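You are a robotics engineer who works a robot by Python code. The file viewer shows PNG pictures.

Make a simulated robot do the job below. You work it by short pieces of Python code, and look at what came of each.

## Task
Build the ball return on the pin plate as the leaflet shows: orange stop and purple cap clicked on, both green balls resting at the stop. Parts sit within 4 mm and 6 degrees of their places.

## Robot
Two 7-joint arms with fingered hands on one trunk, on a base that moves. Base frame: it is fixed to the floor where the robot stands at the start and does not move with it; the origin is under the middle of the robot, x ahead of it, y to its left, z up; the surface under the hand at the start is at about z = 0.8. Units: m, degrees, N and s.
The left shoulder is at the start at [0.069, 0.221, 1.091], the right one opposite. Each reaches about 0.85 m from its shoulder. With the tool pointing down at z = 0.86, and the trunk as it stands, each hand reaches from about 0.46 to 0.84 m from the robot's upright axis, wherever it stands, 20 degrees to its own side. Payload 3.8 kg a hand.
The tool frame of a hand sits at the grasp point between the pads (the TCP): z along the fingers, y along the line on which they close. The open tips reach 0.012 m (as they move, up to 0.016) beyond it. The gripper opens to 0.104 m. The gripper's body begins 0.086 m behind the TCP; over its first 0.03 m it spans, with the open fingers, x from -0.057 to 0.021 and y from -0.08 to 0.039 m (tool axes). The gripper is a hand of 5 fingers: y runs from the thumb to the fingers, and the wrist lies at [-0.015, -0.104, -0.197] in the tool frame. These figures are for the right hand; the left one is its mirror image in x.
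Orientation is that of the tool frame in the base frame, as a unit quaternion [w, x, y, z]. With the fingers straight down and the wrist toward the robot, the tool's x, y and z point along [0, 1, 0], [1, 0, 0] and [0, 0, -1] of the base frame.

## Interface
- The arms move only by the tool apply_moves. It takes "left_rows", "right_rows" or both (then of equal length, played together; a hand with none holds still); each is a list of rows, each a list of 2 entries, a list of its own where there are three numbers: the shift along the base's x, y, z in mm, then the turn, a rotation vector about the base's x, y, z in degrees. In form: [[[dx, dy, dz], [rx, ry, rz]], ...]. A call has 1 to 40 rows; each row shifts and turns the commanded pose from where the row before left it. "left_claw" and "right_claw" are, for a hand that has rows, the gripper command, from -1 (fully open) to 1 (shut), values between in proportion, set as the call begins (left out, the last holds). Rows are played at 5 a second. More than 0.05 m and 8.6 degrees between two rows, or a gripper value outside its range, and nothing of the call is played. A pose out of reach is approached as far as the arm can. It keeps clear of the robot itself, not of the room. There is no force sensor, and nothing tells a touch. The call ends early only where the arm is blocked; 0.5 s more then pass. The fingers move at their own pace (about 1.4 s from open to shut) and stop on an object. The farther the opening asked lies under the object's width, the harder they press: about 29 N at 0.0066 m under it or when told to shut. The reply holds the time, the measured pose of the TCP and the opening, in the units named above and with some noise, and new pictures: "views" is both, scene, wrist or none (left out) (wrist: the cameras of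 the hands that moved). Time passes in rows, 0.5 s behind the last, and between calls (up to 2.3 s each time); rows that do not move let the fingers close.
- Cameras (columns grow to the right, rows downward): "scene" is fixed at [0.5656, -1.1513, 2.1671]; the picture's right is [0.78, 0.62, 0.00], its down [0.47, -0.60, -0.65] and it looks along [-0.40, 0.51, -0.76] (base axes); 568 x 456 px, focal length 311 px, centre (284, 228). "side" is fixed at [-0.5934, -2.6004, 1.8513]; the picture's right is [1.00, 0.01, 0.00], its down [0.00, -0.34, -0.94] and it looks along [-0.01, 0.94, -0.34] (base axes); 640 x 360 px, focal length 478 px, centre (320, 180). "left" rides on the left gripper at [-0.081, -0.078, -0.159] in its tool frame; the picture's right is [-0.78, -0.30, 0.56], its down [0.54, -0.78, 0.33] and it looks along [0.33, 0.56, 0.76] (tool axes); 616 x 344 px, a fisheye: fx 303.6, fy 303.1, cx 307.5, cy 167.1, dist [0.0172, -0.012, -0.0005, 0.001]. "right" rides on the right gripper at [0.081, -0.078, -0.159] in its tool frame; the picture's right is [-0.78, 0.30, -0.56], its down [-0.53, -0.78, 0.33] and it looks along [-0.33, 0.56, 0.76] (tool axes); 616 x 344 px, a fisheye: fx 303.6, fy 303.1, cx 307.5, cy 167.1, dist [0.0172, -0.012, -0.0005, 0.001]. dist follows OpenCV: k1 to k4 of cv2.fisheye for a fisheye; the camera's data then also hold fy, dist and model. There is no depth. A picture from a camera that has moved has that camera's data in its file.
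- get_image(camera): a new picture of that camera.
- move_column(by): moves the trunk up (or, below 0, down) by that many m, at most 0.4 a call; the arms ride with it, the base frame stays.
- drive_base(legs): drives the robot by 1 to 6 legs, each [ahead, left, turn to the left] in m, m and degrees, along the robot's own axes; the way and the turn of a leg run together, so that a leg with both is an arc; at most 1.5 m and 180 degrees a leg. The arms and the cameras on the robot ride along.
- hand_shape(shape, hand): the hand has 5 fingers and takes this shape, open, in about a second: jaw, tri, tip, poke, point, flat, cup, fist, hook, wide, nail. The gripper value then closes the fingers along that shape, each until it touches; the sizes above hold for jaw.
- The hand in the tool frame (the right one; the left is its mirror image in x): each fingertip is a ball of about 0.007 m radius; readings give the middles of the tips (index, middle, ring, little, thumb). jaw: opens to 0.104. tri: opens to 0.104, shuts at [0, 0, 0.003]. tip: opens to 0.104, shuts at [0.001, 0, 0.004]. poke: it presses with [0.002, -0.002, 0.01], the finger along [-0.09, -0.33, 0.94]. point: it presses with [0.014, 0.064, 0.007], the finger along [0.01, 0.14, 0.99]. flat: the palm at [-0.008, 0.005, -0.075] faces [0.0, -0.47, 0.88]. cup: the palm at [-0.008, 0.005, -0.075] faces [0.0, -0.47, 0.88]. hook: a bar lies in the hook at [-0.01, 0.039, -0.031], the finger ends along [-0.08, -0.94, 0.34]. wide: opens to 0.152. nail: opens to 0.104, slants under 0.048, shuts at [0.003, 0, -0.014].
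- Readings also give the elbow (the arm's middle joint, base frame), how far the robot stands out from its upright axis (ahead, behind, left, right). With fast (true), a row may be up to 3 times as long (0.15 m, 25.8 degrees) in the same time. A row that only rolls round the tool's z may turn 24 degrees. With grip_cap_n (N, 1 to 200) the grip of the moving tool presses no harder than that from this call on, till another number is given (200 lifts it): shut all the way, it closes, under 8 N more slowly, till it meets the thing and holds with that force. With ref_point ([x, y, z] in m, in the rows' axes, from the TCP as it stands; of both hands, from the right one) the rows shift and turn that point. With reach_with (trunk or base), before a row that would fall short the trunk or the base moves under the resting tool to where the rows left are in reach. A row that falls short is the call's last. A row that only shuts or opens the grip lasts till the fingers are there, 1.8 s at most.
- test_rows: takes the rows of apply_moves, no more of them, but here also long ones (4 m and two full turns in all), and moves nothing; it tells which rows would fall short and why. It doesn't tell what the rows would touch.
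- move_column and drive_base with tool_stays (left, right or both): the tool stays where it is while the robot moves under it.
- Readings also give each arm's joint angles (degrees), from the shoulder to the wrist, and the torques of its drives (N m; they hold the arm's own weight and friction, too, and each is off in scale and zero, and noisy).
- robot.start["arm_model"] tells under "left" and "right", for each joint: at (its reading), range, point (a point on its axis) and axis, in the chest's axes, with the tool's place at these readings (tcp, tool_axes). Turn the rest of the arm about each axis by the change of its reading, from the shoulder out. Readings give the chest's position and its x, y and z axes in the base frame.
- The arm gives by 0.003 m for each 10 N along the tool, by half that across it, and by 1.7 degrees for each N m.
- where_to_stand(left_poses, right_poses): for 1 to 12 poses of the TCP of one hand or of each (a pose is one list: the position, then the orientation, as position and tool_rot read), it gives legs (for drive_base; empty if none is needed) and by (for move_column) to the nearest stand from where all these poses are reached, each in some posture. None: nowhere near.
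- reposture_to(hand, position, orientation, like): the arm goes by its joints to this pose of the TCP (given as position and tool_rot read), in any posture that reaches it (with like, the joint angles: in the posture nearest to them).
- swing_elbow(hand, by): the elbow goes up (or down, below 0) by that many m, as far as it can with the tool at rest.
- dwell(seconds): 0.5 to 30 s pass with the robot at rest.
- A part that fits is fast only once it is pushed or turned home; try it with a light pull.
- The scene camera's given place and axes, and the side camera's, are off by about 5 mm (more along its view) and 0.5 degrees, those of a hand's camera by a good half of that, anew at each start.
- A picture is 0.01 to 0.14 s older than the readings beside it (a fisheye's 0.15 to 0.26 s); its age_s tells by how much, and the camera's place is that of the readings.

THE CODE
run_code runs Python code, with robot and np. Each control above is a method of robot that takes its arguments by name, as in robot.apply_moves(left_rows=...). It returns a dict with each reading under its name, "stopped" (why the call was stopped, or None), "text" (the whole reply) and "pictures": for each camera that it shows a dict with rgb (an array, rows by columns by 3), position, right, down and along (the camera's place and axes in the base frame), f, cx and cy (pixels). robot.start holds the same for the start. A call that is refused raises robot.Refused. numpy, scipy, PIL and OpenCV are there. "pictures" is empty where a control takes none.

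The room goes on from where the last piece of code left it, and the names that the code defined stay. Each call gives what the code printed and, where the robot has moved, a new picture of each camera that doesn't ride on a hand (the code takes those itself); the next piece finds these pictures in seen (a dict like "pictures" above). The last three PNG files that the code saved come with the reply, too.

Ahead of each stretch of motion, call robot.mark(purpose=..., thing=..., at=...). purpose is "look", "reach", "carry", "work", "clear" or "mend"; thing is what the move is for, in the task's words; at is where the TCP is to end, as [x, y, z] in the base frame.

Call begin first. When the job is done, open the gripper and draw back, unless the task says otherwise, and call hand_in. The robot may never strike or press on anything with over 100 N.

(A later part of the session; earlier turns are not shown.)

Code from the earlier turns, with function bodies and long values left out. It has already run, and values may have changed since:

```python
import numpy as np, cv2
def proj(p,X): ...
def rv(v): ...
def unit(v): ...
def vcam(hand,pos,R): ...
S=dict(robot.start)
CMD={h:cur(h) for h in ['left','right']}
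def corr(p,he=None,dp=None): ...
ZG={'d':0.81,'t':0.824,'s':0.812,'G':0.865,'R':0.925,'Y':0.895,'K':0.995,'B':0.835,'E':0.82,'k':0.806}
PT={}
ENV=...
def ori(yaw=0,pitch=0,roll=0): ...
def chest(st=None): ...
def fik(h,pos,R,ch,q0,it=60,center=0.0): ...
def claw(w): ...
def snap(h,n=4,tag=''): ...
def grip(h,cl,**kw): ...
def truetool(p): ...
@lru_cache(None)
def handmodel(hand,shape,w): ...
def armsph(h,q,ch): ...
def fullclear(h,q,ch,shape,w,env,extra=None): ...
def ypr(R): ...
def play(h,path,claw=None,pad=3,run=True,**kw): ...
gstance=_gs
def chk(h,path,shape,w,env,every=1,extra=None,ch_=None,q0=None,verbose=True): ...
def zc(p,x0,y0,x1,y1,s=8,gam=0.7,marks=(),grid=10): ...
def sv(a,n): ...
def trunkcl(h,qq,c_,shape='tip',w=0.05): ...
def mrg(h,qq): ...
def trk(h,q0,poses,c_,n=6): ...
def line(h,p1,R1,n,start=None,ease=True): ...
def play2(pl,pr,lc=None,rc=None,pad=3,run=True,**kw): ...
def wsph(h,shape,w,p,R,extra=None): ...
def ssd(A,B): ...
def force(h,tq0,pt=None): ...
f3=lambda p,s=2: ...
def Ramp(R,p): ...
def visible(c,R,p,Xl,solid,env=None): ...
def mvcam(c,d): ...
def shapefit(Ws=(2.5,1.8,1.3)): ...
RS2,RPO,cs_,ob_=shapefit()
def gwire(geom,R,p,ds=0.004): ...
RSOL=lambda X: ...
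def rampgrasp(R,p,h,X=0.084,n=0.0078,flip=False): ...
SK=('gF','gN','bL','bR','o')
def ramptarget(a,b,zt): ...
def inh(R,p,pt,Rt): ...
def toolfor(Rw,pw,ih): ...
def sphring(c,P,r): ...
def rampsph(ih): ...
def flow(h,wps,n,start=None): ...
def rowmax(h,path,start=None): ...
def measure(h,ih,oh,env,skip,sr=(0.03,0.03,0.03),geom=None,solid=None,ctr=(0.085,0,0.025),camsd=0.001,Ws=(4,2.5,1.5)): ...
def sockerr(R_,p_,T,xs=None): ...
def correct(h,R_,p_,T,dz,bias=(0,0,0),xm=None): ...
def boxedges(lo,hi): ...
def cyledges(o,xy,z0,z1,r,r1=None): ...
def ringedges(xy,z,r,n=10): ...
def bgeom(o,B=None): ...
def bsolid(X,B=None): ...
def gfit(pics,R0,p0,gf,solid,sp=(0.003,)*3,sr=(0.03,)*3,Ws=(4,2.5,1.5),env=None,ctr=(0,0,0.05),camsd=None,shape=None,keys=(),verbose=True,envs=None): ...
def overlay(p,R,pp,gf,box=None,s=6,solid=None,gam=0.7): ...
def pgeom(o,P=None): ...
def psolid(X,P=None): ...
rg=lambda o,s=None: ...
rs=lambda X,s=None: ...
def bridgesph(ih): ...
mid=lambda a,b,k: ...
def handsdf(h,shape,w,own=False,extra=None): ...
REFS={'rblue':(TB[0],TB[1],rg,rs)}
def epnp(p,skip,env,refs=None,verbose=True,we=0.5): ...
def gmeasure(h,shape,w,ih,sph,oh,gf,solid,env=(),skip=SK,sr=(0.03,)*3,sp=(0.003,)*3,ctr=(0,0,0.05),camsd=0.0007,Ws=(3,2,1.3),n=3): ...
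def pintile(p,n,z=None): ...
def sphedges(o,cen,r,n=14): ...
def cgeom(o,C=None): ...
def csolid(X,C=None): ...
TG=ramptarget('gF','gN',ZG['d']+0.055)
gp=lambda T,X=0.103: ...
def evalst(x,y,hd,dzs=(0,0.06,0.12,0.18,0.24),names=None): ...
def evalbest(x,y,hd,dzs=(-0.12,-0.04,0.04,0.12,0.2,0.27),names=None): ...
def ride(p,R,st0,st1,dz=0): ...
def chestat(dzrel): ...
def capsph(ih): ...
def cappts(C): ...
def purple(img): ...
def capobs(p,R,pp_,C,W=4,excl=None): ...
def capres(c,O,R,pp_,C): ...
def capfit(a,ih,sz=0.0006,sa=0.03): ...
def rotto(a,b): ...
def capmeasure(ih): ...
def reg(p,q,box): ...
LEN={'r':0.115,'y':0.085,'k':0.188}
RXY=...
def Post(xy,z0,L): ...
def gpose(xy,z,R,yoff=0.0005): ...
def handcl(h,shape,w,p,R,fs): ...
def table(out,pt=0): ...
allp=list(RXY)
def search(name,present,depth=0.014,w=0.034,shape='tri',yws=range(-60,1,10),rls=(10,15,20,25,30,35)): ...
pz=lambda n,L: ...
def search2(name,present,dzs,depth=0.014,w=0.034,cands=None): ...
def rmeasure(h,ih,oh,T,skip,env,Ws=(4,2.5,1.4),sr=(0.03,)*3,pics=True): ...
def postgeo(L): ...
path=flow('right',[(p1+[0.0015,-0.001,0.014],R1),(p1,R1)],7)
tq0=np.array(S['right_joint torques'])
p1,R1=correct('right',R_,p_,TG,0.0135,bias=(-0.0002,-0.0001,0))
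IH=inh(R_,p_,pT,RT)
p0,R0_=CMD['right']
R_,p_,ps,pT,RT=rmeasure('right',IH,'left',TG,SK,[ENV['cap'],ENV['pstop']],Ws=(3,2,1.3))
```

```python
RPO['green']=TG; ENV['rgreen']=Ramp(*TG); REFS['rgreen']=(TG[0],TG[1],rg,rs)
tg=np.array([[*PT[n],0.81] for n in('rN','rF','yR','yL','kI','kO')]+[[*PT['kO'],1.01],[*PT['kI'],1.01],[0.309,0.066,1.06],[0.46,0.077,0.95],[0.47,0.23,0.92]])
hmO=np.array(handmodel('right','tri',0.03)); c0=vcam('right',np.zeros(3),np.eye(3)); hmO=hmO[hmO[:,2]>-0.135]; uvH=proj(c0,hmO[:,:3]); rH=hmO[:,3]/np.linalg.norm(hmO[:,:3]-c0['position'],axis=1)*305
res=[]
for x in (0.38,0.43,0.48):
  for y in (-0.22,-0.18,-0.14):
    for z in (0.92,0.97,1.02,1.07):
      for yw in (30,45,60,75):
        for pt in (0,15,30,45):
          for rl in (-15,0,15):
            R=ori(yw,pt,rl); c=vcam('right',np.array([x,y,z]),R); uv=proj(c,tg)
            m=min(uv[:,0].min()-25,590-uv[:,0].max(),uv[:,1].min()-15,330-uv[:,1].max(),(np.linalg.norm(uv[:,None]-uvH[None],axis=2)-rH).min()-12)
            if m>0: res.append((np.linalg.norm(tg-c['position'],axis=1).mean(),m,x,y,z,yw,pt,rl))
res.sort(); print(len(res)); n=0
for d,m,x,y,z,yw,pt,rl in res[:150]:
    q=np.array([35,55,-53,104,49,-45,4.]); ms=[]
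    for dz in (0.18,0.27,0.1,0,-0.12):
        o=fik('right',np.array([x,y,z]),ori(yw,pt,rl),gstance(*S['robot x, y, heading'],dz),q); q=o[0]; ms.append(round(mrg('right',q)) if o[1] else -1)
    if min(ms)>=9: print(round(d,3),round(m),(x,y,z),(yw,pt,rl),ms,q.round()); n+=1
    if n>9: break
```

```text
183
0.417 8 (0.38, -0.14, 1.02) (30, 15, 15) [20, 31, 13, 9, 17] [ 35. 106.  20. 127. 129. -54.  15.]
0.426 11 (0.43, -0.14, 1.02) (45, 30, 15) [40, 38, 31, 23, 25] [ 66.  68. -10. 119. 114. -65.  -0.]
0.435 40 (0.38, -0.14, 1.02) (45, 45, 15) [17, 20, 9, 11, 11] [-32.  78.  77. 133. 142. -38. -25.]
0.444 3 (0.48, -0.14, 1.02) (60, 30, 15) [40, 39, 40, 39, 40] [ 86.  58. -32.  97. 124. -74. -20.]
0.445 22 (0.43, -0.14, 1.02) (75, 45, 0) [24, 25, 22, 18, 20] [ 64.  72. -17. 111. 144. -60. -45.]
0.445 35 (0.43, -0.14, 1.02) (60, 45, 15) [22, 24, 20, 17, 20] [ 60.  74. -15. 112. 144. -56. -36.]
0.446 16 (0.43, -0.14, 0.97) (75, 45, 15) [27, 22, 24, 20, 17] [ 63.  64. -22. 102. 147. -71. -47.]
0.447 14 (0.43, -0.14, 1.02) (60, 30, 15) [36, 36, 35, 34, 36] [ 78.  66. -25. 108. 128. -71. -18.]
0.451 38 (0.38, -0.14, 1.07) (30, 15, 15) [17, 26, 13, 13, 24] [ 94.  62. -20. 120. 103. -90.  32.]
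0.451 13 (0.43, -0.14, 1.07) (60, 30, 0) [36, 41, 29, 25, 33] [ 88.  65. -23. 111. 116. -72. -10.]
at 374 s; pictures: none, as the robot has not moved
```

```python
BUILT=['bridge','cap','rblue','rgreen','pstop','leaflet']
def pickcands(name,present,q0,c_,depth=0.011,w=0.032,yws=range(-70,71,10),rls=(-5,0,5,10,15,20,25,30),pts=(0,),cmin=0.009):
    fs=[ENV[k] for k in present if k!=name]+[ENV['funnel']]; out=[]
    for yw in yws:
        for rl in rls:
            for pt in pts:
                R=ori(yw,pt,rl); p,_=gpose(RXY[name],0.808+LEN[name[0]]-depth,R); c=min(handcl('left','tri',w,p+[0,0,dz],R,fs) for dz in (0,0.02,0.04))
                if c<cmin: continue
                m,Qs=trk('left',q0,[(p+[0,0,0.05],R),(p,R)],c_,3)
                if m<0: continue
                cl=fullclear('left',Qs[-1],c_,'tri',w,{'w':ENV['wallL'],**{k:ENV[k] for k in present if k!=name}})
                out.append(dict(c=round(min(c,cl[1:].min() if len(cl)>1 else 1)*1000),ypr=(yw,pt,rl),m=round(m),wall=round(min(cl[0],fullclear('left',Qs[3],c_,'tri',w,{'w':ENV['wallL']})[0])*1000),q=Qs[-1].round().astype(int).tolist()))
    return out
def placecands(pin,L,ypr_,q0,c_,obst,depth=0.011,w=0.032,yws=range(-100,61,15)):
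    out=[]
    for yw in yws:
        R=ori(yw,ypr_[1],ypr_[2]); p,_=gpose(PT[pin],ZG['d']+L-depth,R); c=min(handcl('left','tri',w,p+[0,0,dz],R,[ENV[k] for k in obst]) for dz in (0,0.02))
        if c<0.006: continue
        m,Qs=trk('left',q0,[(p+[0,0,0.08],R),(p,R)],c_,4)
        if m<0: continue
        cl=fullclear('left',Qs[-1],c_,'tri',w,{'w':ENV['wallL']})
        out.append((yw,round(c*1000),round(m),round(cl[0]*1000)))
    return out
qL=np.array(S['left_joint angles']); c_=chest()
for nm,pres in (('r1',allp),('r2',allp)):
    C=pickcands(nm,pres,qL,c_); C.sort(key=lambda o:-min(o['c']*2,o['m'],o['wall']*0.7))
    print(nm)
    for o in C[:7]: print('   ',o)
for pin in ('rN','rF'):
    for rl in (0,10,20): print(pin,rl,placecands(pin,0.115,(0,0,rl),qL,c_,BUILT))
```

```text
r1
    {'c': 11, 'ypr': (-50, 0, 25), 'm': 38, 'wall': 51, 'q': [32, 41, -10, 63, 64, -56, -74]}
    {'c': 11, 'ypr': (70, 0, 10), 'm': 24, 'wall': 85, 'q': [57, 22, -26, 38, -5, -84, 68]}
    {'c': 10, 'ypr': (-50, 0, 15), 'm': 36, 'wall': 31, 'q': [42, 38, -12, 49, 67, -65, -76]}
    {'c': 10, 'ypr': (-50, 0, 20), 'm': 37, 'wall': 41, 'q': [37, 40, -11, 57, 66, -61, -75]}
    {'c': 10, 'ypr': (-50, 0, 30), 'm': 39, 'wall': 49, 'q': [28, 42, -9, 68, 62, -51, -73]}
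    {'c': 9, 'ypr': (60, 0, 5), 'm': 28, 'wall': 80, 'q': [46, 27, -21, 55, -1, -81, 62]}
    {'c': 13, 'ypr': (70, 0, 15), 'm': 18, 'wall': 87, 'q': [66, 17, -29, 20, -6, -80, 67]}
r2
    {'c': 17, 'ypr': (60, 0, -5), 'm': 40, 'wall': 71, 'q': [51, 25, -18, 44, 0, -67, 63]}
    {'c': 22, 'ypr': (70, 0, -5), 'm': 34, 'wall': 76, 'q': [56, 22, -19, 36, -5, -70, 73]}
    {'c': 18, 'ypr': (60, 0, 0), 'm': 33, 'wall': 74, 'q': [57, 23, -21, 35, -2, -68, 62]}
    {'c': 14, 'ypr': (50, 0, 5), 'm': 33, 'wall': 74, 'q': [57, 23, -24, 35, 1, -66, 51]}
    {'c': 13, 'ypr': (50, 0, 0), 'm': 40, 'wall': 71, 'q': [52, 26, -20, 42, 4, -65, 52]}
    {'c': 15, 'ypr': (-50, 0, 20), 'm': 27, 'wall': 37, 'q': [56, 33, -15, 29, 65, -58, -88]}
    {'c': 12, 'ypr': (-50, 0, 25), 'm': 38, 'wall': 47, 'q': [48, 35, -14, 41, 64, -55, -84]}
rN 0 [(-100, 36, 22, 143), (-85, 38, 27, 130), (-70, 35, 26, 121), (-55, 31, 21, 117), (-40, 29, 17, 119), (-25, 27, 16, 127), (-10, 27, 16, 141), (5, 27, 9, 162), (20, 28, 1, 204), (35, 30, 1, 251), (50, 33, 1, 251)]
rN 10 [(-100, 35, 29, 124), (-85, 38, 24, 115), (-70, 35, 20, 112), (-55, 31, 17, 114), (-40, 29, 15, 124), (-25, 27, 16, 139), (-10, 27, 10, 160), (5, 27, 1, 187), (20, 28, 1, 251), (35, 30, 1, 217), (50, 33, 2, 241)]
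rN 20 [(-100, 35, 23, 106), (-85, 38, 18, 102), (-70, 34, 14, 105), (-55, 31, 13, 115), (-40, 29, 14, 132), (-25, 27, 13, 156), (-10, 27, 4, 183), (5, 27, 1, 251), (20, 28, 2, 251), (35, 30, 2, 251)]
rF 0 [(-100, 96, 22, 180), (-85, 89, 28, 165), (-70, 85, 31, 153), (-55, 82, 32, 147), (-40, 83, 33, 147), (-25, 86, 30, 153), (-10, 85, 24, 165), (5, 84, 16, 183), (20, 86, 8, 207), (35, 86, 1, 243), (50, 77, 1, 251)]
rF 10 [(-100, 91, 28, 158), (-85, 85, 32, 147), (-70, 82, 32, 141), (-55, 82, 33, 142), (-40, 84, 31, 149), (-25, 86, 26, 162), (-10, 85, 18, 180), (5, 84, 10, 204), (20, 86, 2, 230), (35, 89, 1, 251), (50, 88, 1, 249)]
rF 20 [(-100, 79, 33, 138), (-85, 80, 34, 132), (-70, 79, 31, 132), (-55, 81, 28, 140), (-40, 85, 28, 154), (-25, 85, 22, 174), (-10, 84, 13, 199), (5, 84, 4, 228), (20, 86, 2, 251), (35, 89, 2, 251)]
at 374 s; pictures: none, as the robot has not moved
```

```python
p0,R0_=CMD['right']; PARK=(np.array([0.44,-0.15,1.02]),ori(52,30,15))
print(proj(vcam('right',*PARK),tg).round().tolist())
upR=[(p0+[0,0,0.002],R0_)]*3+[(p0+[0,0,z],R0_) for z in (0.007,0.018,0.034)]
pathR=upR+flow('right',[(p0+[0.008,-0.012,0.08],R0_),(np.array([0.42,0.06,1.01]),ori(78,8,4)),PARK],22,start=upR[-1])
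envR={k:ENV[k] for k in BUILT}
ok,CL,qR=chk('right',pathR[2:],'tri',0.064,envR,verbose=False); print(ok,dict(zip(envR,(CL.min(0)*1000).round())),qR.round(),rowmax('right',pathR))
def postgrasp(name,ypr_,depth=0.011):
    return gpose(RXY[name],0.808+LEN[name[0]]-depth,ori(*ypr_))
pg,Rg=postgrasp('r1',(-50,0,22))
pathL=[CMD['left']]*10+flow('left',[(pg+[-0.012,-0.02,0.085],Rg),(pg+[0,0,0.038],Rg)],16)
RACK=['r1','r2','y1','y2','k1','k2']
envL={k:ENV[k] for k in ['wallL','funnel']+RACK}
ok2,CL2,qL=chk('left',pathL[9:]+line('left',pg,Rg,4,start=pathL[-1]),'tri',0.033,envL,every=5); print(ok2,dict(zip(envL,(CL2.min(0)*1000).round())),rowmax('left',pathL))
print(play2(pathL+[(pg,Rg)],pathR,run=False,pad=0)['text'][:200])
```

```text
[[113.0, 210.0], [165.0, 208.0], [188.0, 190.0], [176.0, 161.0], [109.0, 192.0], [60.0, 233.0], [59.0, 81.0], [130.0, 61.0], [109.0, 22.0], [209.0, 130.0], [188.0, 99.0]]
True {'bridge': np.float64(17.0), 'cap': np.float64(50.0), 'rblue': np.float64(40.0), 'rgreen': np.float64(6.0), 'pstop': np.float64(126.0), 'leaflet': np.float64(177.0)} [ 38.  62. -46.  94. 131. -44. -60.] (np.float64(0.0303), np.float64(3.9))
0 True [ 35.  45.  -7.  85.  67. -84. -27.] [0.5001 0.3846 1.0532] {}
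5 True [ 36.  46.  -8.  82.  66. -80. -38.] [0.5191 0.4087 1.0461] {}
10 True [ 34.  46.  -9.  77.  64. -70. -56.] [0.5458 0.446  1.0121] {}
15 True [ 35.  43. -10.  66.  65. -63. -69.] [0.5627 0.4733 0.9598] {'r1': 21, 'r2': 30, 'k2': 12}
20 True [ 35.  40. -11.  60.  65. -59. -75.] [0.564  0.4756 0.9154] {'r1': 7, 'r2': 12, 'y2': 28, 'k1': 16, 'k2': 11}
True {'wallL': np.float64(45.0), 'funnel': np.float64(96.0), 'r1': np.float64(7.0), 'r2': np.float64(12.0), 'y1': np.float64(64.0), 'y2': np.float64(28.0), 'k1': np.float64(16.0), 'k2': np.float64(10.0)} (np.float64(0.014), np.float64(3.1))
every row is in reach
left fingertips at the last pose, as now bent (base frame): [[0.576, 0.451, 0.908], [0.589, 0.462, 0.914], [0.562, 0.483, 0.975], [0.566, 0.489, 0.986], [0.547, 0.498, 0.912]]
ri
at 374 s; pictures: scene, side
```

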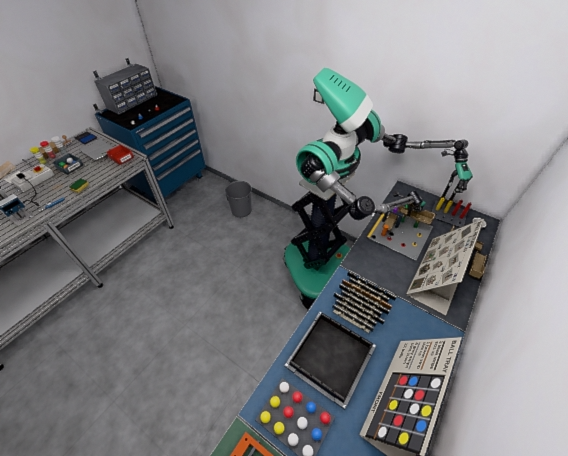

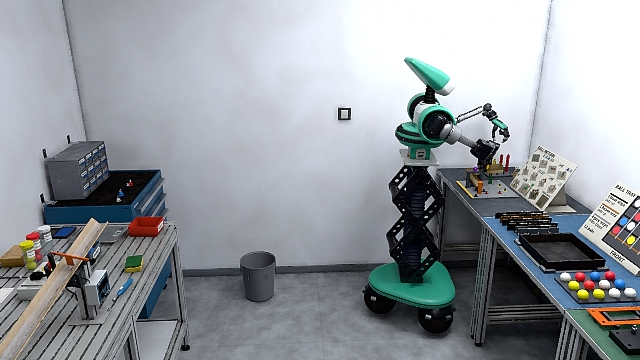

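```python
robot.mark(purpose='clear',thing='ramp on the green posts; left hand on to the first red post',at=PARK[0].tolist())
play2(pathL[:6],pathR[:6],lc=claw(0.034),rc=claw(0.064),pad=0)
robot.mark(purpose='reach',thing='first red post',at=pg.tolist())
play2(pathL[6:],pathR[6:],rc=claw(0.02),pad=3)
PG={k:postgeo(L) for k,L in LEN.items()}
def rackmeasure(name,present,w=0.034,b0=None):
    a=snap('left',4); gf,so=PG[name[0]]; L=LEN[name[0]]
    env=[handsdf('left','tri',w,True)]+[ENV[k] for k in present if k!=name]
    R_,p_,ob,_=gfit([a],np.eye(3),np.r_[RXY[name],0.808] if b0 is None else b0,gf,so,sp=(0.002,0.002,0.001),sr=(0.012,0.012,0.0001),Ws=(4,2.5,1.5),env=env,ctr=(0,0,L/2))
    pT,RT=truetool(a)[:2]; g=p_+R_[:,2]*(L-0.011); print('  grasp point',g.round(4),'- tips centre',((g-pT-RT@[0,0.0005,0.0037])*1000).round(1),'in tool',(RT.T@(g-pT)*1000).round(1))
    return a,R_,p_,pT,RT,g
a,R_,p_,pT,RT,g=rackmeasure('r1',RACK)
sv(f3(a,2),'a.png'); sv(overlay(a,R_,p_,PG['r'][0],solid=PG['r'][1]),'b.png')
pr=snap('right',4); epnp(pr,SK,[ENV['pstop'],ENV['cap']]); sv(f3(pr,2),'c.png')
```

```text
left t 375.6 pos [0.5005 0.3858 1.0528] err mm [ 0.4  1.2 -0.4] rot err [-0.   0.1  0.1] w 0.0335 q [35.2, 45.3, -6.8, 85.3, 67.2, -84.2, -27.3] elbow [0.1244, 0.4581, 1.1266] tq [13.27, 6.79, 6.74, 6.01, 0.5, 0.72, 0.04] stopped None
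right t 375.6 pos [0.3699 0.2425 0.9205] err mm [-1.1 -0.4 -2.2] rot err [ 0.3 -0.3 -0.3] w 0.0647 q [64.9, -1.1, -84.2, 68.3, 79.4, -51.0, -35.4] elbow [0.2286, -0.1543, 1.1557] tq [17.73, -5.35, 6.42, 3.0, 0.49, 0.9, -0.28] stopped None
left t 380.8 pos [0.563  0.4768 0.9533] err mm [-1.   1.2 -0.1] rot err [0.1 0.3 0.5] w 0.0335 q [35.2, 42.7, -10.5, 64.7, 64.5, -62.4, -69.3] elbow [0.1282, 0.4479, 1.1188] tq [14.14, 8.29, 6.38, 6.6, 0.57, 0.77, 0.17] stopped None
right t 380.8 pos [ 0.4414 -0.1499  1.0164] err mm [ 1.4  0.1 -3.6] rot err [ 0.1  0.1 -0.2] w 0.0195 q [36.9, 61.7, -46.2, 93.6, 131.3, -44.4, -60.9] elbow [0.0679, -0.432, 1.1679] tq [14.66, 4.48, 7.07, 3.07, 0.84, 0.51, -0.3] stopped None
  fit n [74] rms 0.48 d mm [ 4.2  0.8 -2. ] deg [ 0.5  -1.42  0.  ] sd [1.4 0.2 1.6] [0.26 1.43 0.01] []
  grasp point [0.5684 0.4765 0.91  ] - tips centre [  3.8  -0.7 -38.6] in tool [-12.    3.7  40.4]
   epnp right ['yL', 'yR', 'rF', 'rN', 'kI', 'kO'] [223, 197, 223] [ 0.24 -1.47  0.17 -0.19  0.27 -0.01] res 0.39
at 381 s; pictures: scene, side, a.png, b.png, c.png
```

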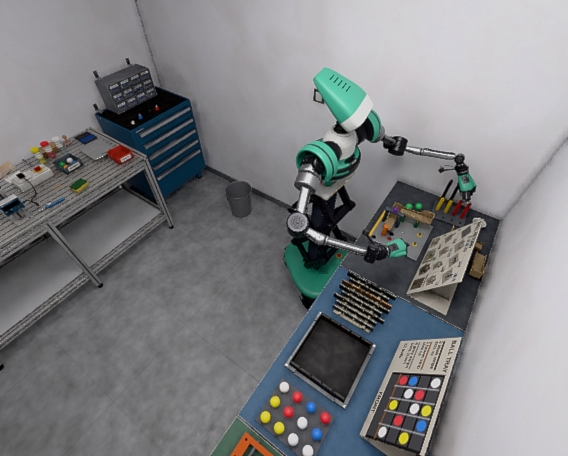

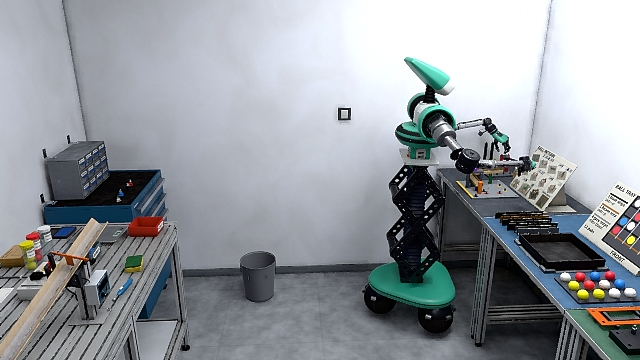

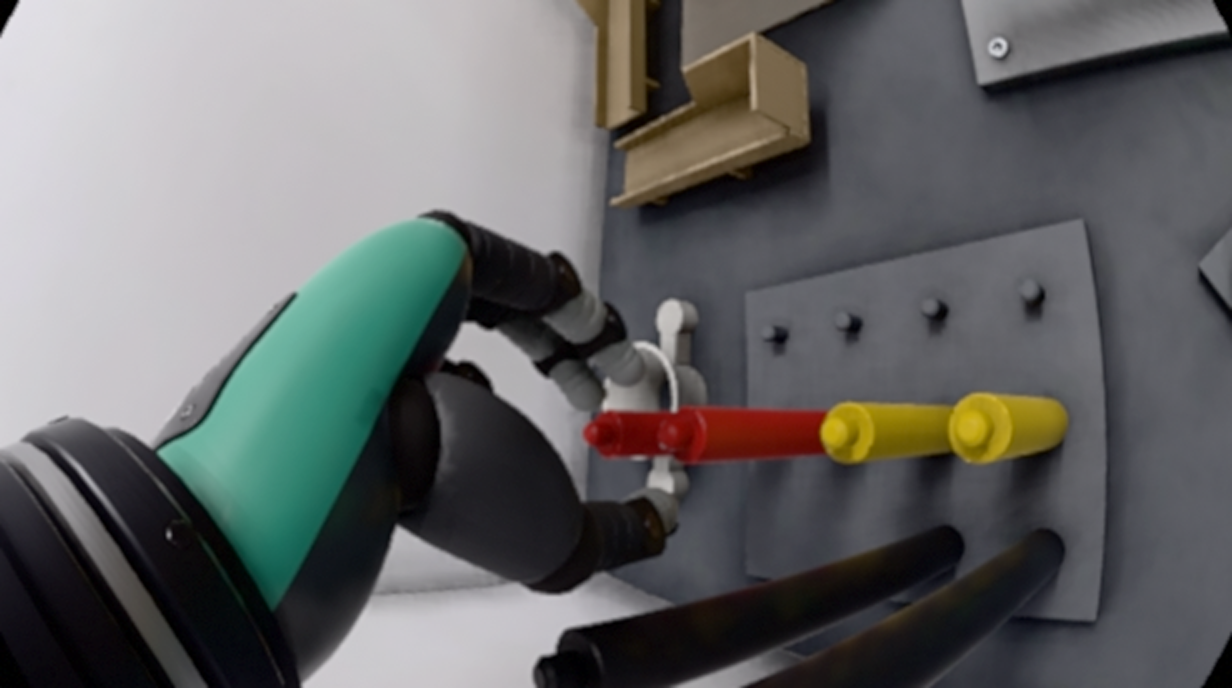

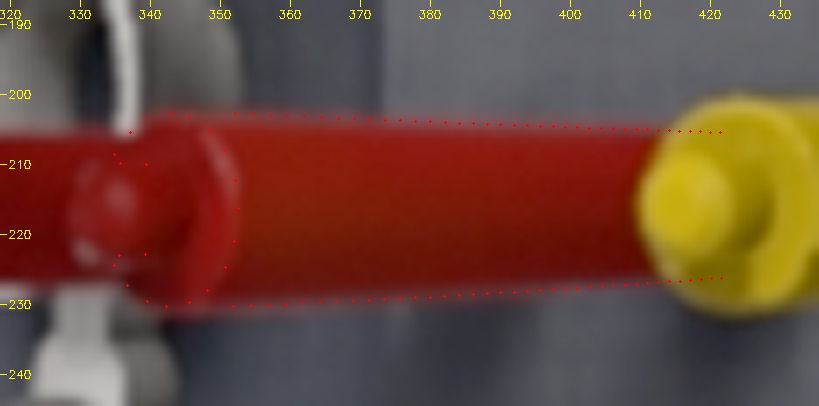

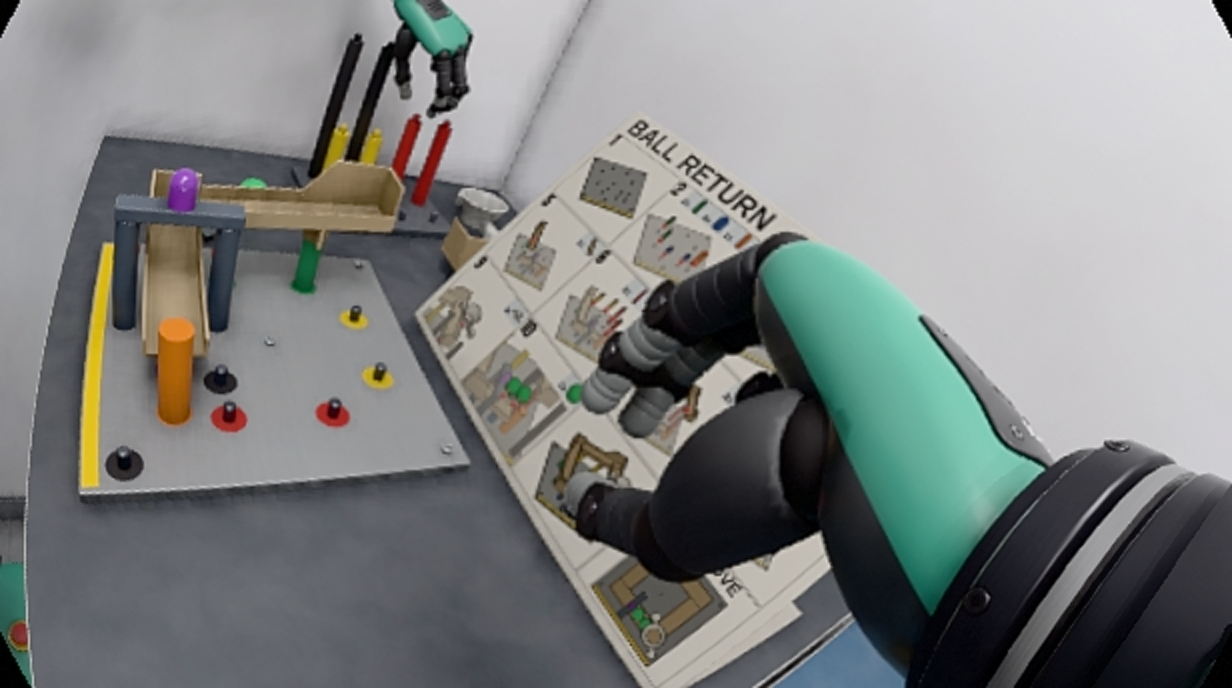

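```python
hsL=handsdf('left','tri',0.034); hsLo=handsdf('left','tri',0.034,True)
for name in RACK:
    gf,so=PG[name[0]]; L=LEN[name[0]]; oth=[ENV[k] for k in RACK if k!=name]
    R_,p_,ob,_=gfit([a,pr],np.eye(3),np.r_[RXY[name],0.808],gf,so,sp=(0.002,0.002,0.001),sr=(0.012,0.012,0.0001),Ws=(3,2,1.5),envs=[[hsLo]+oth,[hsL,ENV['rgreen']]+oth],ctr=(0,0,L/2))
    print(name,'foot',((p_-np.r_[RXY[name],0.808])*1000).round(1),'top',((p_+R_[:,2]*L-np.r_[RXY[name],0.808+L])*1000).round(1))
    if name=='r1': F1=(R_,p_)
c=corr(pr); mk=[(proj(c,gwire(PG[n[0]][0](c['position']-np.r_[RXY[n],0.808]),np.eye(3),np.r_[RXY[n],0.808],0.006)),(0,255,0)) for n in RACK]
hm=wsph('left','tri',0.034,pT,RT); mk+=[(sphring(c,s_[:3],s_[3])[::3],(0,255,255)) for s_ in hm[hm[:,2]<1.07][::2]]
sv(zc(pr,140,0,250,120,8,marks=mk),'a.png')
c=corr(a); mk=[(proj(c,gwire(PG[n[0]][0](c['position']-np.r_[RXY[n],0.808]),np.eye(3),np.r_[RXY[n],0.808],0.004)),(0,255,0)) for n in RACK]
sv(zc(a,260,180,560,344,4,marks=mk),'b.png')
```

```text
fit n [73, 67] rms 0.47 d mm [0.8 0.3 0.1] deg [ 0.34 -0.17  0.  ] sd [0.3 0.1 0.5] [0.21 0.46 0.01] []
r1 foot [0.9 0.7 0.1] top [0.6 0.  0.1]
  fit n [37, 91] rms 0.50 d mm [0.9 0.5 0.4] deg [-0.06 -0.03  0.  ] sd [0.3 0.4 0.4] [0.48 0.39 0.01] []
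r2 foot [0.9 0.5 0.4] top [0.9 0.6 0.4]
  fit n [78, 50] rms 0.57 d mm [0.7 0.1 0.6] deg [0.02 0.19 0.  ] sd [0.3 0.1 0.5] [0.17 0.45 0.01] []
y1 foot [0.5 0.1 0.6] top [0.8 0.1 0.6]
  fit n [73, 45] rms 0.41 d mm [-0.2  0.3  2.7] deg [ 0.24 -0.39 -0.  ] sd [0.4 0.1 0.6] [0.19 0.6  0.01] []
y2 foot [0.1 0.5 2.7] top [-0.4  0.1  2.7]
  fit n [93, 117] rms 0.44 d mm [3.4 2.7 2.2] deg [ 0.15 -0.17  0.  ] sd [0.2 0.3 0.7] [0.28 0.24 0.01] []
k1 foot [3.6 2.9 2.2] top [3.1 2.4 2.2]
  fit n [121, 102] rms 0.47 d mm [3.3 1.9 0.1] deg [ 0.24 -0.44  0.  ] sd [0.3 0.2 0.4] [0.19 0.28 0.01] []
k2 foot [4.  2.3 0.1] top [2.6 1.5 0.1]
at 381 s; pictures: a.png, b.png
```

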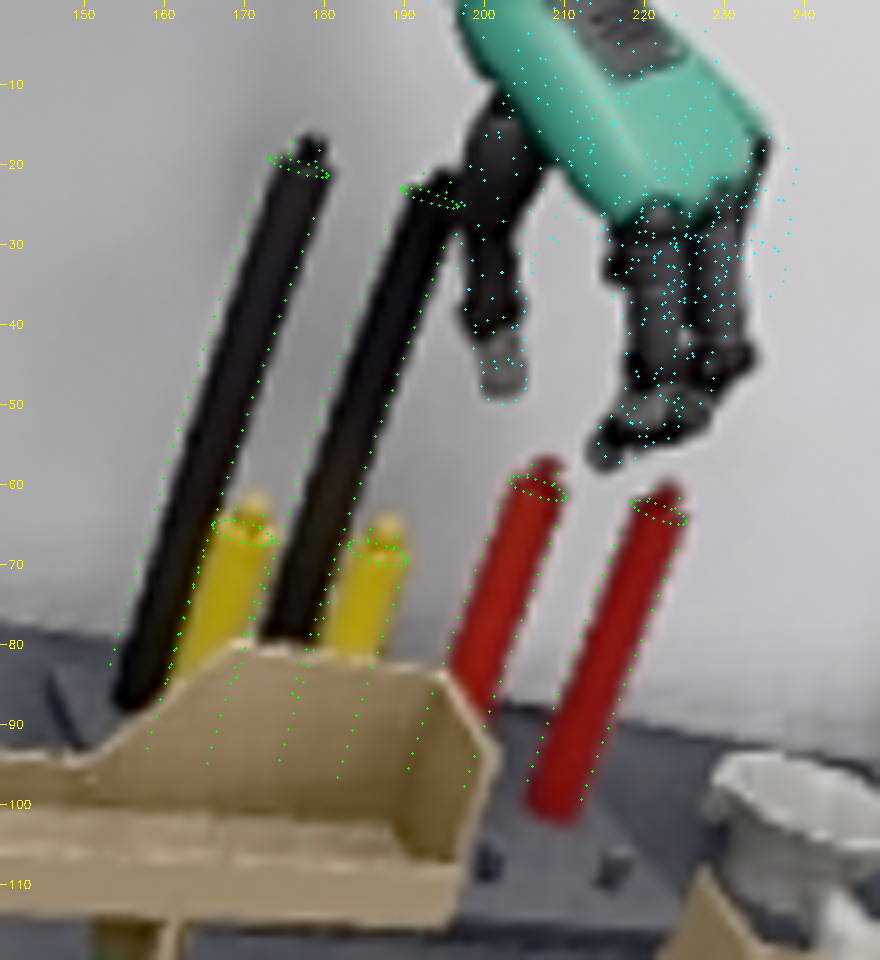

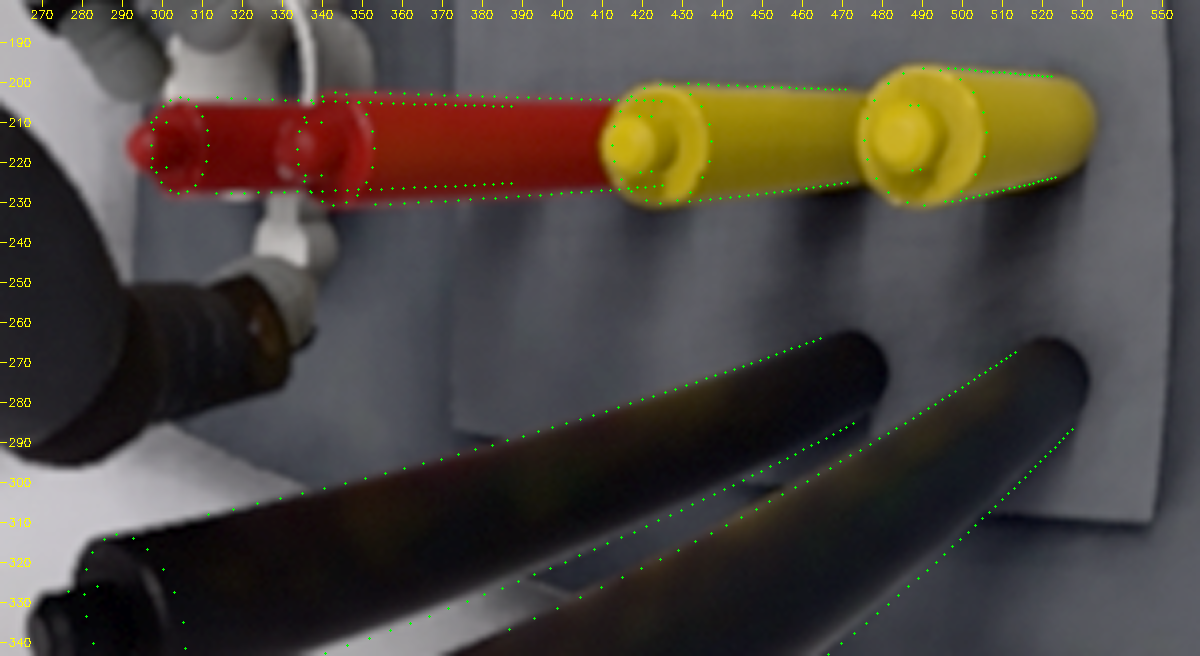

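```python
RXY.update(r1=(0.566,0.4762),r2=(0.6115,0.4833),y1=(0.4743,0.4619),y2=(0.5197,0.4689),k1=(0.4677,0.5152),k2=(0.513,0.5217))
for k in RXY: ENV[k]=Post(RXY[k],0.808,LEN[k[0]])
envL={k:ENV[k] for k in ['wallL','funnel']+RACK}
pg,Rg=postgrasp('r1',(-50,0,22)); d=pg-pT; p0,R0_=CMD['left']; print(d*1000)
path=flow('left',[(p0+[d[0]*0.8,d[1]*0.8,d[2]*0.5],R0_),(p0+d,R0_)],7)
ok,CL,q=chk('left',[(p_-p0+pT,R_) for p_,R_ in path],'tri',0.034,envL,verbose=False); print(ok,dict(zip(envL,(CL.min(0)*1000).round())))
def rackmeasure(name,present,w=0.034,two=True,sr=0.008):
    a=snap('left',4); gf,so=PG[name[0]]; L=LEN[name[0]]; oth=[ENV[k] for k in present if k!=name]; ps=[a]
    if two: b=snap('right',3); epnp(b,SK,[ENV['pstop'],ENV['cap'],handsdf('left','tri',w)],verbose=False); ps.append(b)
    R_,p_,ob,_=gfit(ps,np.eye(3),np.r_[RXY[name],0.808],gf,so,sp=(0.0015,0.0015,0.0007),sr=(sr,sr,0.0001),Ws=(3,2,1.5),envs=[[handsdf('left','tri',w,True)]+oth,[handsdf('left','tri',w),ENV['rgreen']]+oth],ctr=(0,0,0.01))
    pT,RT=truetool(a)[:2]; g=p_+R_[:,2]*(L-0.011); e=g-pT-RT@[0,0.0005,0.0037]; print('  grasp point',g.round(4),'- tips centre',(e*1000).round(1),'in tool',(RT.T@(g-pT)*1000).round(1))
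    return ps,R_,p_,pT,RT,e
if ok and CL.min()>0.006:
    play('left',path,pad=3)
    ps,R_,p_,pT,RT,e=rackmeasure('r1',RACK)
    sv(overlay(ps[0],R_,p_,PG['r'][0],(250,150,430,290),5,PG['r'][1]),'a.png'); sv(zc(ps[1],140,0,250,120,6),'b.png')
```

```text
[  1.3968  -0.9279 -36.6266]
True {'wallL': np.float64(44.0), 'funnel': np.float64(95.0), 'r1': np.float64(7.0), 'r2': np.float64(12.0), 'y1': np.float64(64.0), 'y2': np.float64(28.0), 'k1': np.float64(15.0), 'k2': np.float64(9.0)}
left t 383.0 pos [0.5664 0.4756 0.9156] err mm [ 1.   0.9 -1.2] rot err [0.1 0.3 0.5] w 0.0335 q [35.1, 40.0, -11.1, 59.2, 64.6, -58.5, -73.7] elbow [0.1286, 0.4398, 1.1126] tq [13.54, 7.66, 5.69, 6.68, 0.59, 0.73, 0.06] stopped None
  fit n [62, 66] rms 0.40 d mm [0.5 1.3 0.3] deg [0.18 0.19 0.  ] sd [0.5 0.3 0.4] [0.21 0.38 0.01] []
  grasp point [0.5668 0.4772 0.9123] - tips centre [0.1 0.8 0. ] in tool [ 0.6 -0.1  3.9]
at 383 s; pictures: scene, side, a.png, b.png
```

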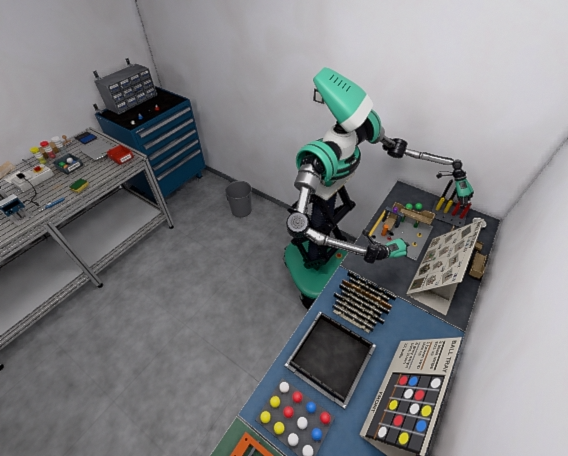

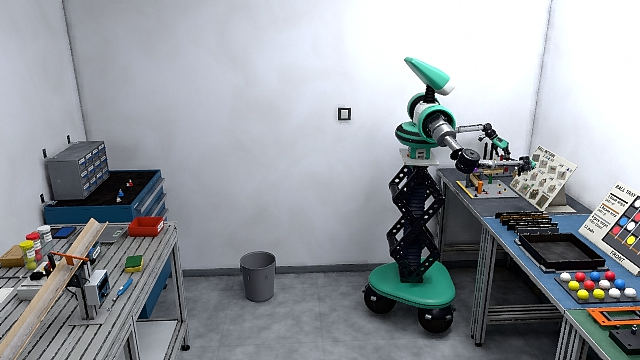

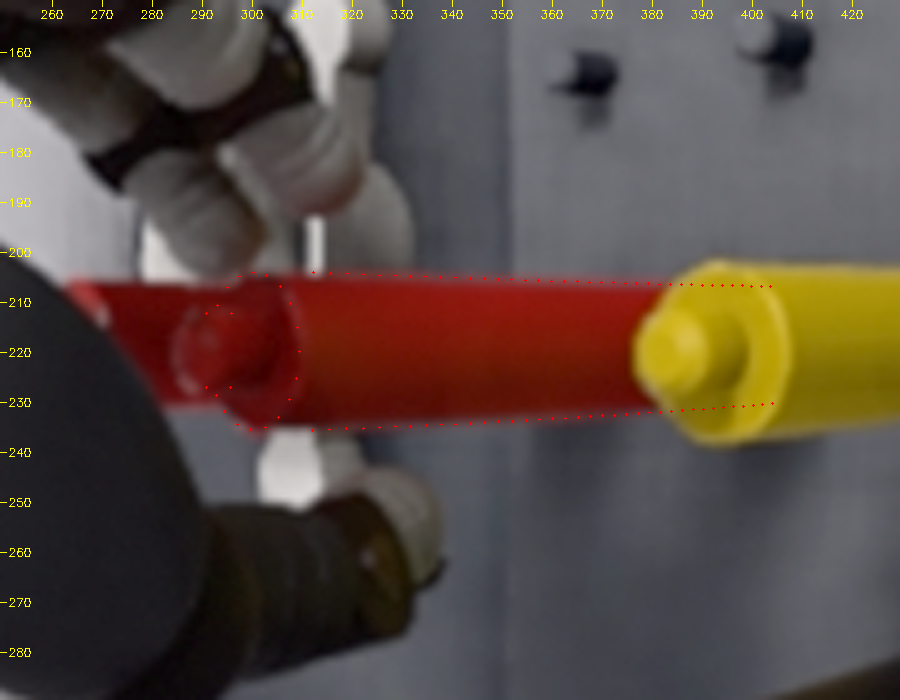

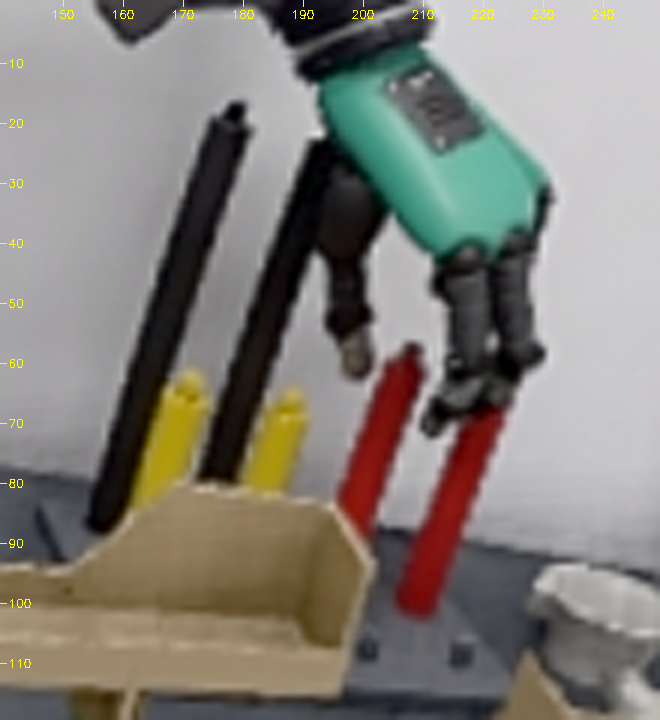

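```python
grip('left',claw(0.002),grip_cap_n=11)
ps,R_,p_,pT,RT,e=rackmeasure('r1',RACK,w=0.018,sr=0.02)
IHp=inh(R_,p_,pT,RT)
sv(overlay(ps[0],R_,p_,PG['r'][0],(250,150,430,290),5,PG['r'][1]),'a.png')
def postsph(ih,L):
    o=np.array([[0,0,z,0.0105] for z in np.arange(0.007,L-0.002,0.007)]+[[0,0,L+0.007,0.005]]); return np.c_[o[:,:3]@ih[0].T+ih[1],o[:,3]]
def uprightfor(ih,yaw,foot):
    """tool pose with post upright, foot at foot, heading yaw"""
    Rt=RT_up(ih,yaw); return foot-Rt@ih[1],Rt
def RT_up(ih,yaw):
    ax=ih[0][:,2]; y=np.array([0,1.,0]); e1=unit(y-ax*(ax@y)); B=np.c_[e1,np.cross(ax,e1),ax]; return rv([0,0,yaw])@B.T
RACK.remove('r1'); envL={k:ENV[k] for k in ['wallL']+RACK+BUILT+['pins']}
p0,R0_=CMD['left']; dC=p0-pT
pp,Rp=uprightfor(IHp,-75,np.r_[PT['rF'],ZG['d']]); print(pp,ypr(Rp))
lift=[(p0+[0,0,z],R0_) for z in (0.003,0.008,0.015,0.024)]
path=lift+flow('left',[(p0+[0.004,-0.012,0.06],R0_),(np.array([0.54,0.39,1.055]),ori(-55,0,22)),(np.array([0.475,0.25,1.07]),ori(-65,0,22)),(pp+[0.006,0.03,0.085]+dC,Rp),(pp+[0,0,0.028]+dC,Rp)],28,start=lift[-1])
ok,CL,q=chk('left',path,'tri',0.018,envL,every=5,extra=postsph(IHp,0.115)); print(ok,dict(zip(envL,(CL.min(0)*1000).round())),rowmax('left',path),trunkcl('left',q,chest()))
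AR=np.vstack([armsph('right',np.array(S['right_joint angles']),chest()),wsph('right','tri',0.02,*CMD['right'])]); print('hand-hand',min(ssd(AR,wsph('left','tri',0.018,*w_)) for w_ in path))
```

```text
grip 0.0126 [[-0.0093, 0.0135, 0.0043], [0.0094, 0.0106, 0.0049], [0.0246, -0.0068, -0.0561], [0.0366, -0.0075, -0.0628], [0.0002, -0.016, 0.0035]] None
  fit n [53, 61] rms 0.42 d mm [0.4 1.6 1.3] deg [ 0.11 -0.61 -0.  ] sd [0.7 0.3 0.5] [0.28 0.56 0.01] []
  grasp point [0.5654 0.4776 0.9133] - tips centre [-1.1  1.   1.4] in tool [ 0.3 -1.   2.3]
[0.4283 0.0738 0.9156] [-75.      -0.6658  21.3305]
0 True [ 35.  40. -11.  60.  65. -59. -74.] [0.5654 0.4747 0.9198] {'r2': 13, 'y2': 26, 'k1': 20, 'k2': 14}
5 True [ 36.  42. -11.  65.  64. -63. -69.] [0.5683 0.4693 0.9599] {'r2': 23, 'y2': 29, 'k2': 20}
10 True [ 37.  45. -11.  79.  63. -71. -59.] [0.5558 0.4237 1.0331] {}
15 True [ 32.  45. -12.  99.  63. -76. -47.] [0.5109 0.3299 1.0651] {}
20 True [ 31.  41. -19. 113.  58. -79. -38.] [0.4637 0.215  1.0653] {}
25 True [ 30.  32. -31. 114.  48. -76. -36.] [0.4377 0.1166 1.0147] {}
30 True [ 27.  28. -38. 109.  41. -69. -36.] [0.429  0.0755 0.9532] {'pins': 22}
31 True [ 26.  27. -38. 109.  40. -68. -36.] [0.4285 0.0723 0.945 ] {'pins': 14}
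True {'wallL': np.float64(46.0), 'r2': np.float64(13.0), 'y1': np.float64(67.0), 'y2': np.float64(26.0), 'k1': np.float64(20.0), 'k2': np.float64(14.0), 'bridge': np.float64(87.0), 'cap': np.float64(110.0), 'rblue': np.float64(88.0), 'rgreen': np.float64(29.0), 'pstop': np.float64(98.0), 'leaflet': np.float64(118.0), 'pins': np.float64(14.0)} (np.float64(0.0259), np.float64(1.6)) 0.11379185032257505
hand-hand 0.15669438630227192
at 384 s; pictures: scene, side, a.png
```

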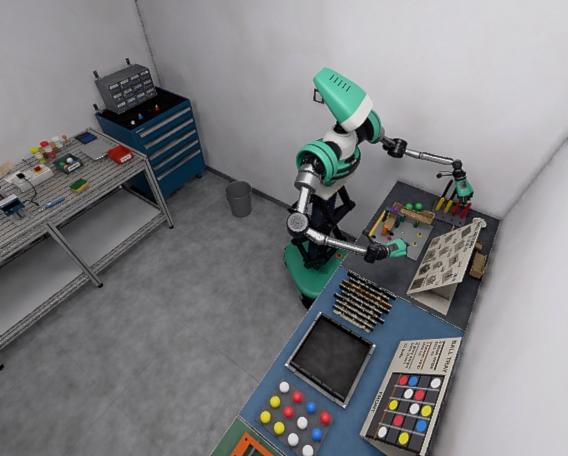

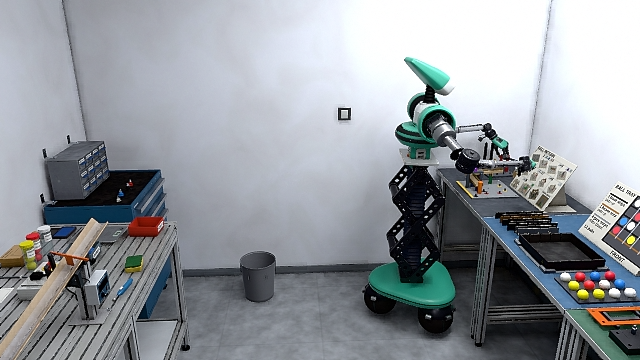

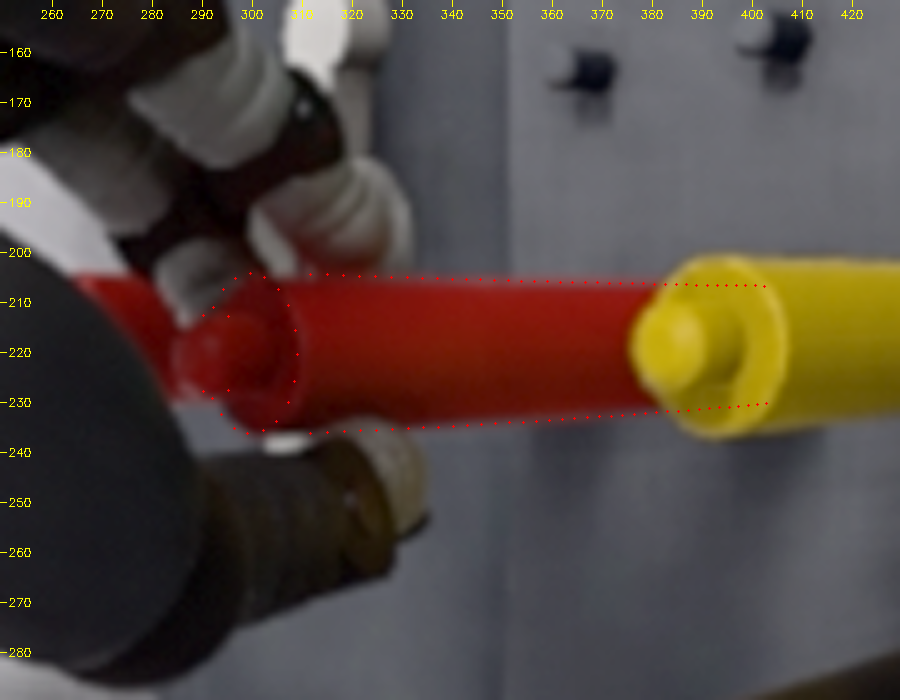

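```python
def postgeo2(L):
    z=np.zeros(2); gf0,so=postgeo(L)
    return (lambda o,s=None:np.vstack([gf0(o),np.array(ringedges(z,0.0002,0.0098,10))])),so
PG={k:postgeo2(L) for k,L in LEN.items()}
def postmeasure(kind,ih,pin,skip,env=(),two=True,sr=0.04,Ws=(5,3,1.5),pics=True,obst=None):
    gf,so=PG[kind]; L=LEN[kind]
    R_,p_,ps,pT,RT=gmeasure('left','tri',0.018,ih,postsph(ih,L),'right' if two else None,gf,so,env=list(env)+[ENV['cap'],ENV['pstop']],skip=skip,sr=(sr,sr,0.0001),sp=(0.002,0.002,0.002),ctr=(0,0,L-0.011),Ws=Ws,camsd=0.0004)
    if pin: print('  foot - pin',((p_-np.r_[PT[pin],ZG['d']])*1000).round(1),'axis',R_[:,2].round(3),'grasp in tool',(RT.T@(p_+R_[:,2]*(L-0.011)-pT)*1000).round(1),ps[0]['tips'][[0,1,4]].tolist())
    if pics:
        for p,nm in zip(ps,'ab'): sv(overlay(p,R_,p_,gf,solid=so),nm+'.png')
    return R_,p_,ps,pT,RT
robot.mark(purpose='carry',thing='first red post onto its pin',at=pp.tolist())
play('left',path[:6],pad=0)
a=snap('left',2); pT1,RT1=truetool(a)[:2]
R1_,p1_,ob,_=gfit([a],RT1@IHp[0],pT1+RT1@IHp[1],*PG['r'],sp=(0.002,)*3,sr=(0.05,0.05,0.0001),Ws=(6,3,2),ctr=(0,0,0.104),env=[handsdf('left','tri',0.018,True),ENV['y2'],ENV['y1']]); print(R1_[:,2])
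if S['left_grip_width']>0.009 and np.hypot(*R1_[:2,2])<0.1:
    play('left',path[6:],pad=4)
    R_,p_,ps,pT,RT=postmeasure('r',inh(R1_,p1_,pT1,RT1),'rF',SK+('rF',))
```

```text
left t 386.1 pos [0.5671 0.4699 0.9604] err mm [-1.2  0.6  0.5] rot err [0.1 0.3 0.5] w 0.0109 q [36.3, 42.2, -11.1, 65.1, 63.5, -63.0, -68.0] elbow [0.1301, 0.4484, 1.1221] tq [14.32, 8.06, 6.47, 5.98, 0.58, 0.83, 0.1] stopped None
  fit n [87] rms 0.52 d mm [ 4.3 -1.3 -3. ] deg [ 3.49 -0.26 -0.  ] sd [1.9 0.3 1.5] [0.14 0.6  0.01] []
[-0.0152 -0.0624  0.9979]
left t 392.4 pos [0.4287 0.0723 0.9447] err mm [ 0.2 -0.  -0.3] rot err [0.1 0.1 0.1] w 0.0108 q [26.1, 27.2, -38.2, 108.5, 39.8, -67.6, -35.8] elbow [0.1142, 0.3752, 1.0501] tq [11.69, -0.3, 6.13, 7.03, 0.1, 0.97, 0.09] stopped None
Traceback (most recent call last):
  File "code209", line 29, in gmeasure
    epnp(a,skip,[handsdf(h,shape,w,True,sph)]+env)
    ~~~~^^^^^^^^^^^^^^^^^^^^^^^^^^^^^^^^^^^^^^^^^^
  File "code209", line 20, in epnp
    g=gf(R.T@(c['position']-pp_),None); o=edgeobs(p,c,R,pp_,g,so,W,list(env)+[ENV[k] for k in refs if k!=n])
                                          ~~~~~~~^^^^^^^^^^^^^^^^^^^^^^^^^^^^^^^^^^^^^^^^^^^^^^^^^^^^^^^^^^^
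  File "code180", line 59, in edgeobs
    ok[ok]&=visible(c,R,p,Xl[ok],solid,env)
            ~~~~~~~^^^^^^^^^^^^^^^^^^^^^^^^
  File "code180", line 43, in visible
    for f in env: v&=(f(Pw).reshape(len(Xl),-1)>0.0015).all(1)
                      ~~~~~~~~~~~~~^^^^^^^^^^^^
ValueError: cannot reshape array of size 0 into shape (0,newaxis)
at 392 s; pictures: scene, side
```

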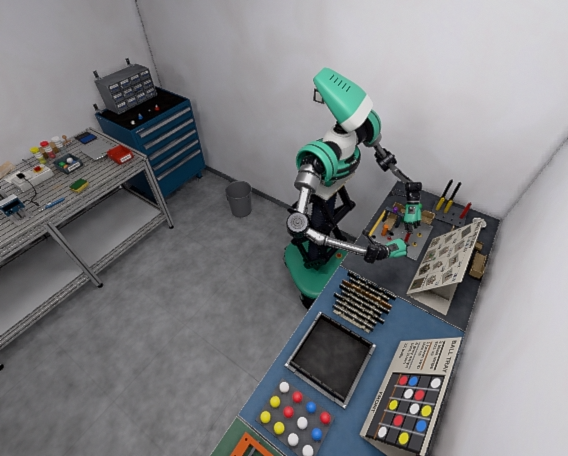

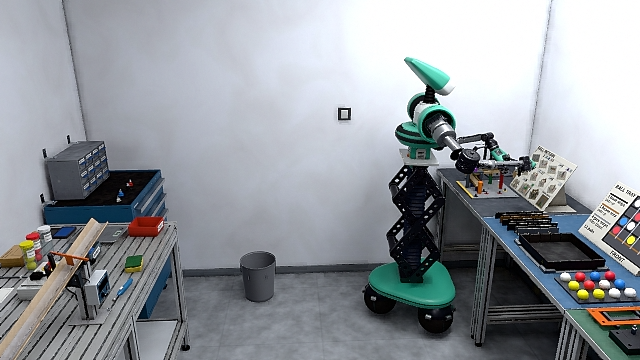

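```python
_visible=visible
def visible(c,R,p,Xl,solid,env=None):
    return np.zeros(0,bool) if len(Xl)==0 else _visible(c,R,p,Xl,solid,env)
IHp=inh(R1_,p1_,pT1,RT1)
R_,p_,ps,pT,RT=postmeasure('r',IHp,'rF',SK+('rF',),Ws=(7,5,3,1.5))
sv(f3(ps[0],2),'c.png')
```

```text
epnp left ['yR', 'rN', 'kI', 'kO'] [116, 47] [ 0.46 -1.58  0.28 -0.11 -0.05  0.03] res 0.44
   epnp right ['yR', 'rN', 'kI', 'kO'] [223, 195, 124] [ 0.15 -0.45  0.34 -0.09  0.21  0.06] res 0.34
  fit n [86, 76] rms 0.41 d mm [-2.6  1.4  2.8] deg [ 0.91 -0.53 -0.  ] sd [0.6 0.2 0.6] [0.16 0.2  0.01] [ 1.3 -0.3 -0. ]
  foot - pin [ 4.1  4.  27.9] axis [-0.039 -0.072  0.997] grasp in tool [0.4 0.7 2.7] [[-0.0093, 0.0135, 0.0043], [0.0091, 0.0112, 0.0041], [-0.0003, -0.0152, 0.0026]]
at 392 s; pictures: a.png, b.png, c.png
```

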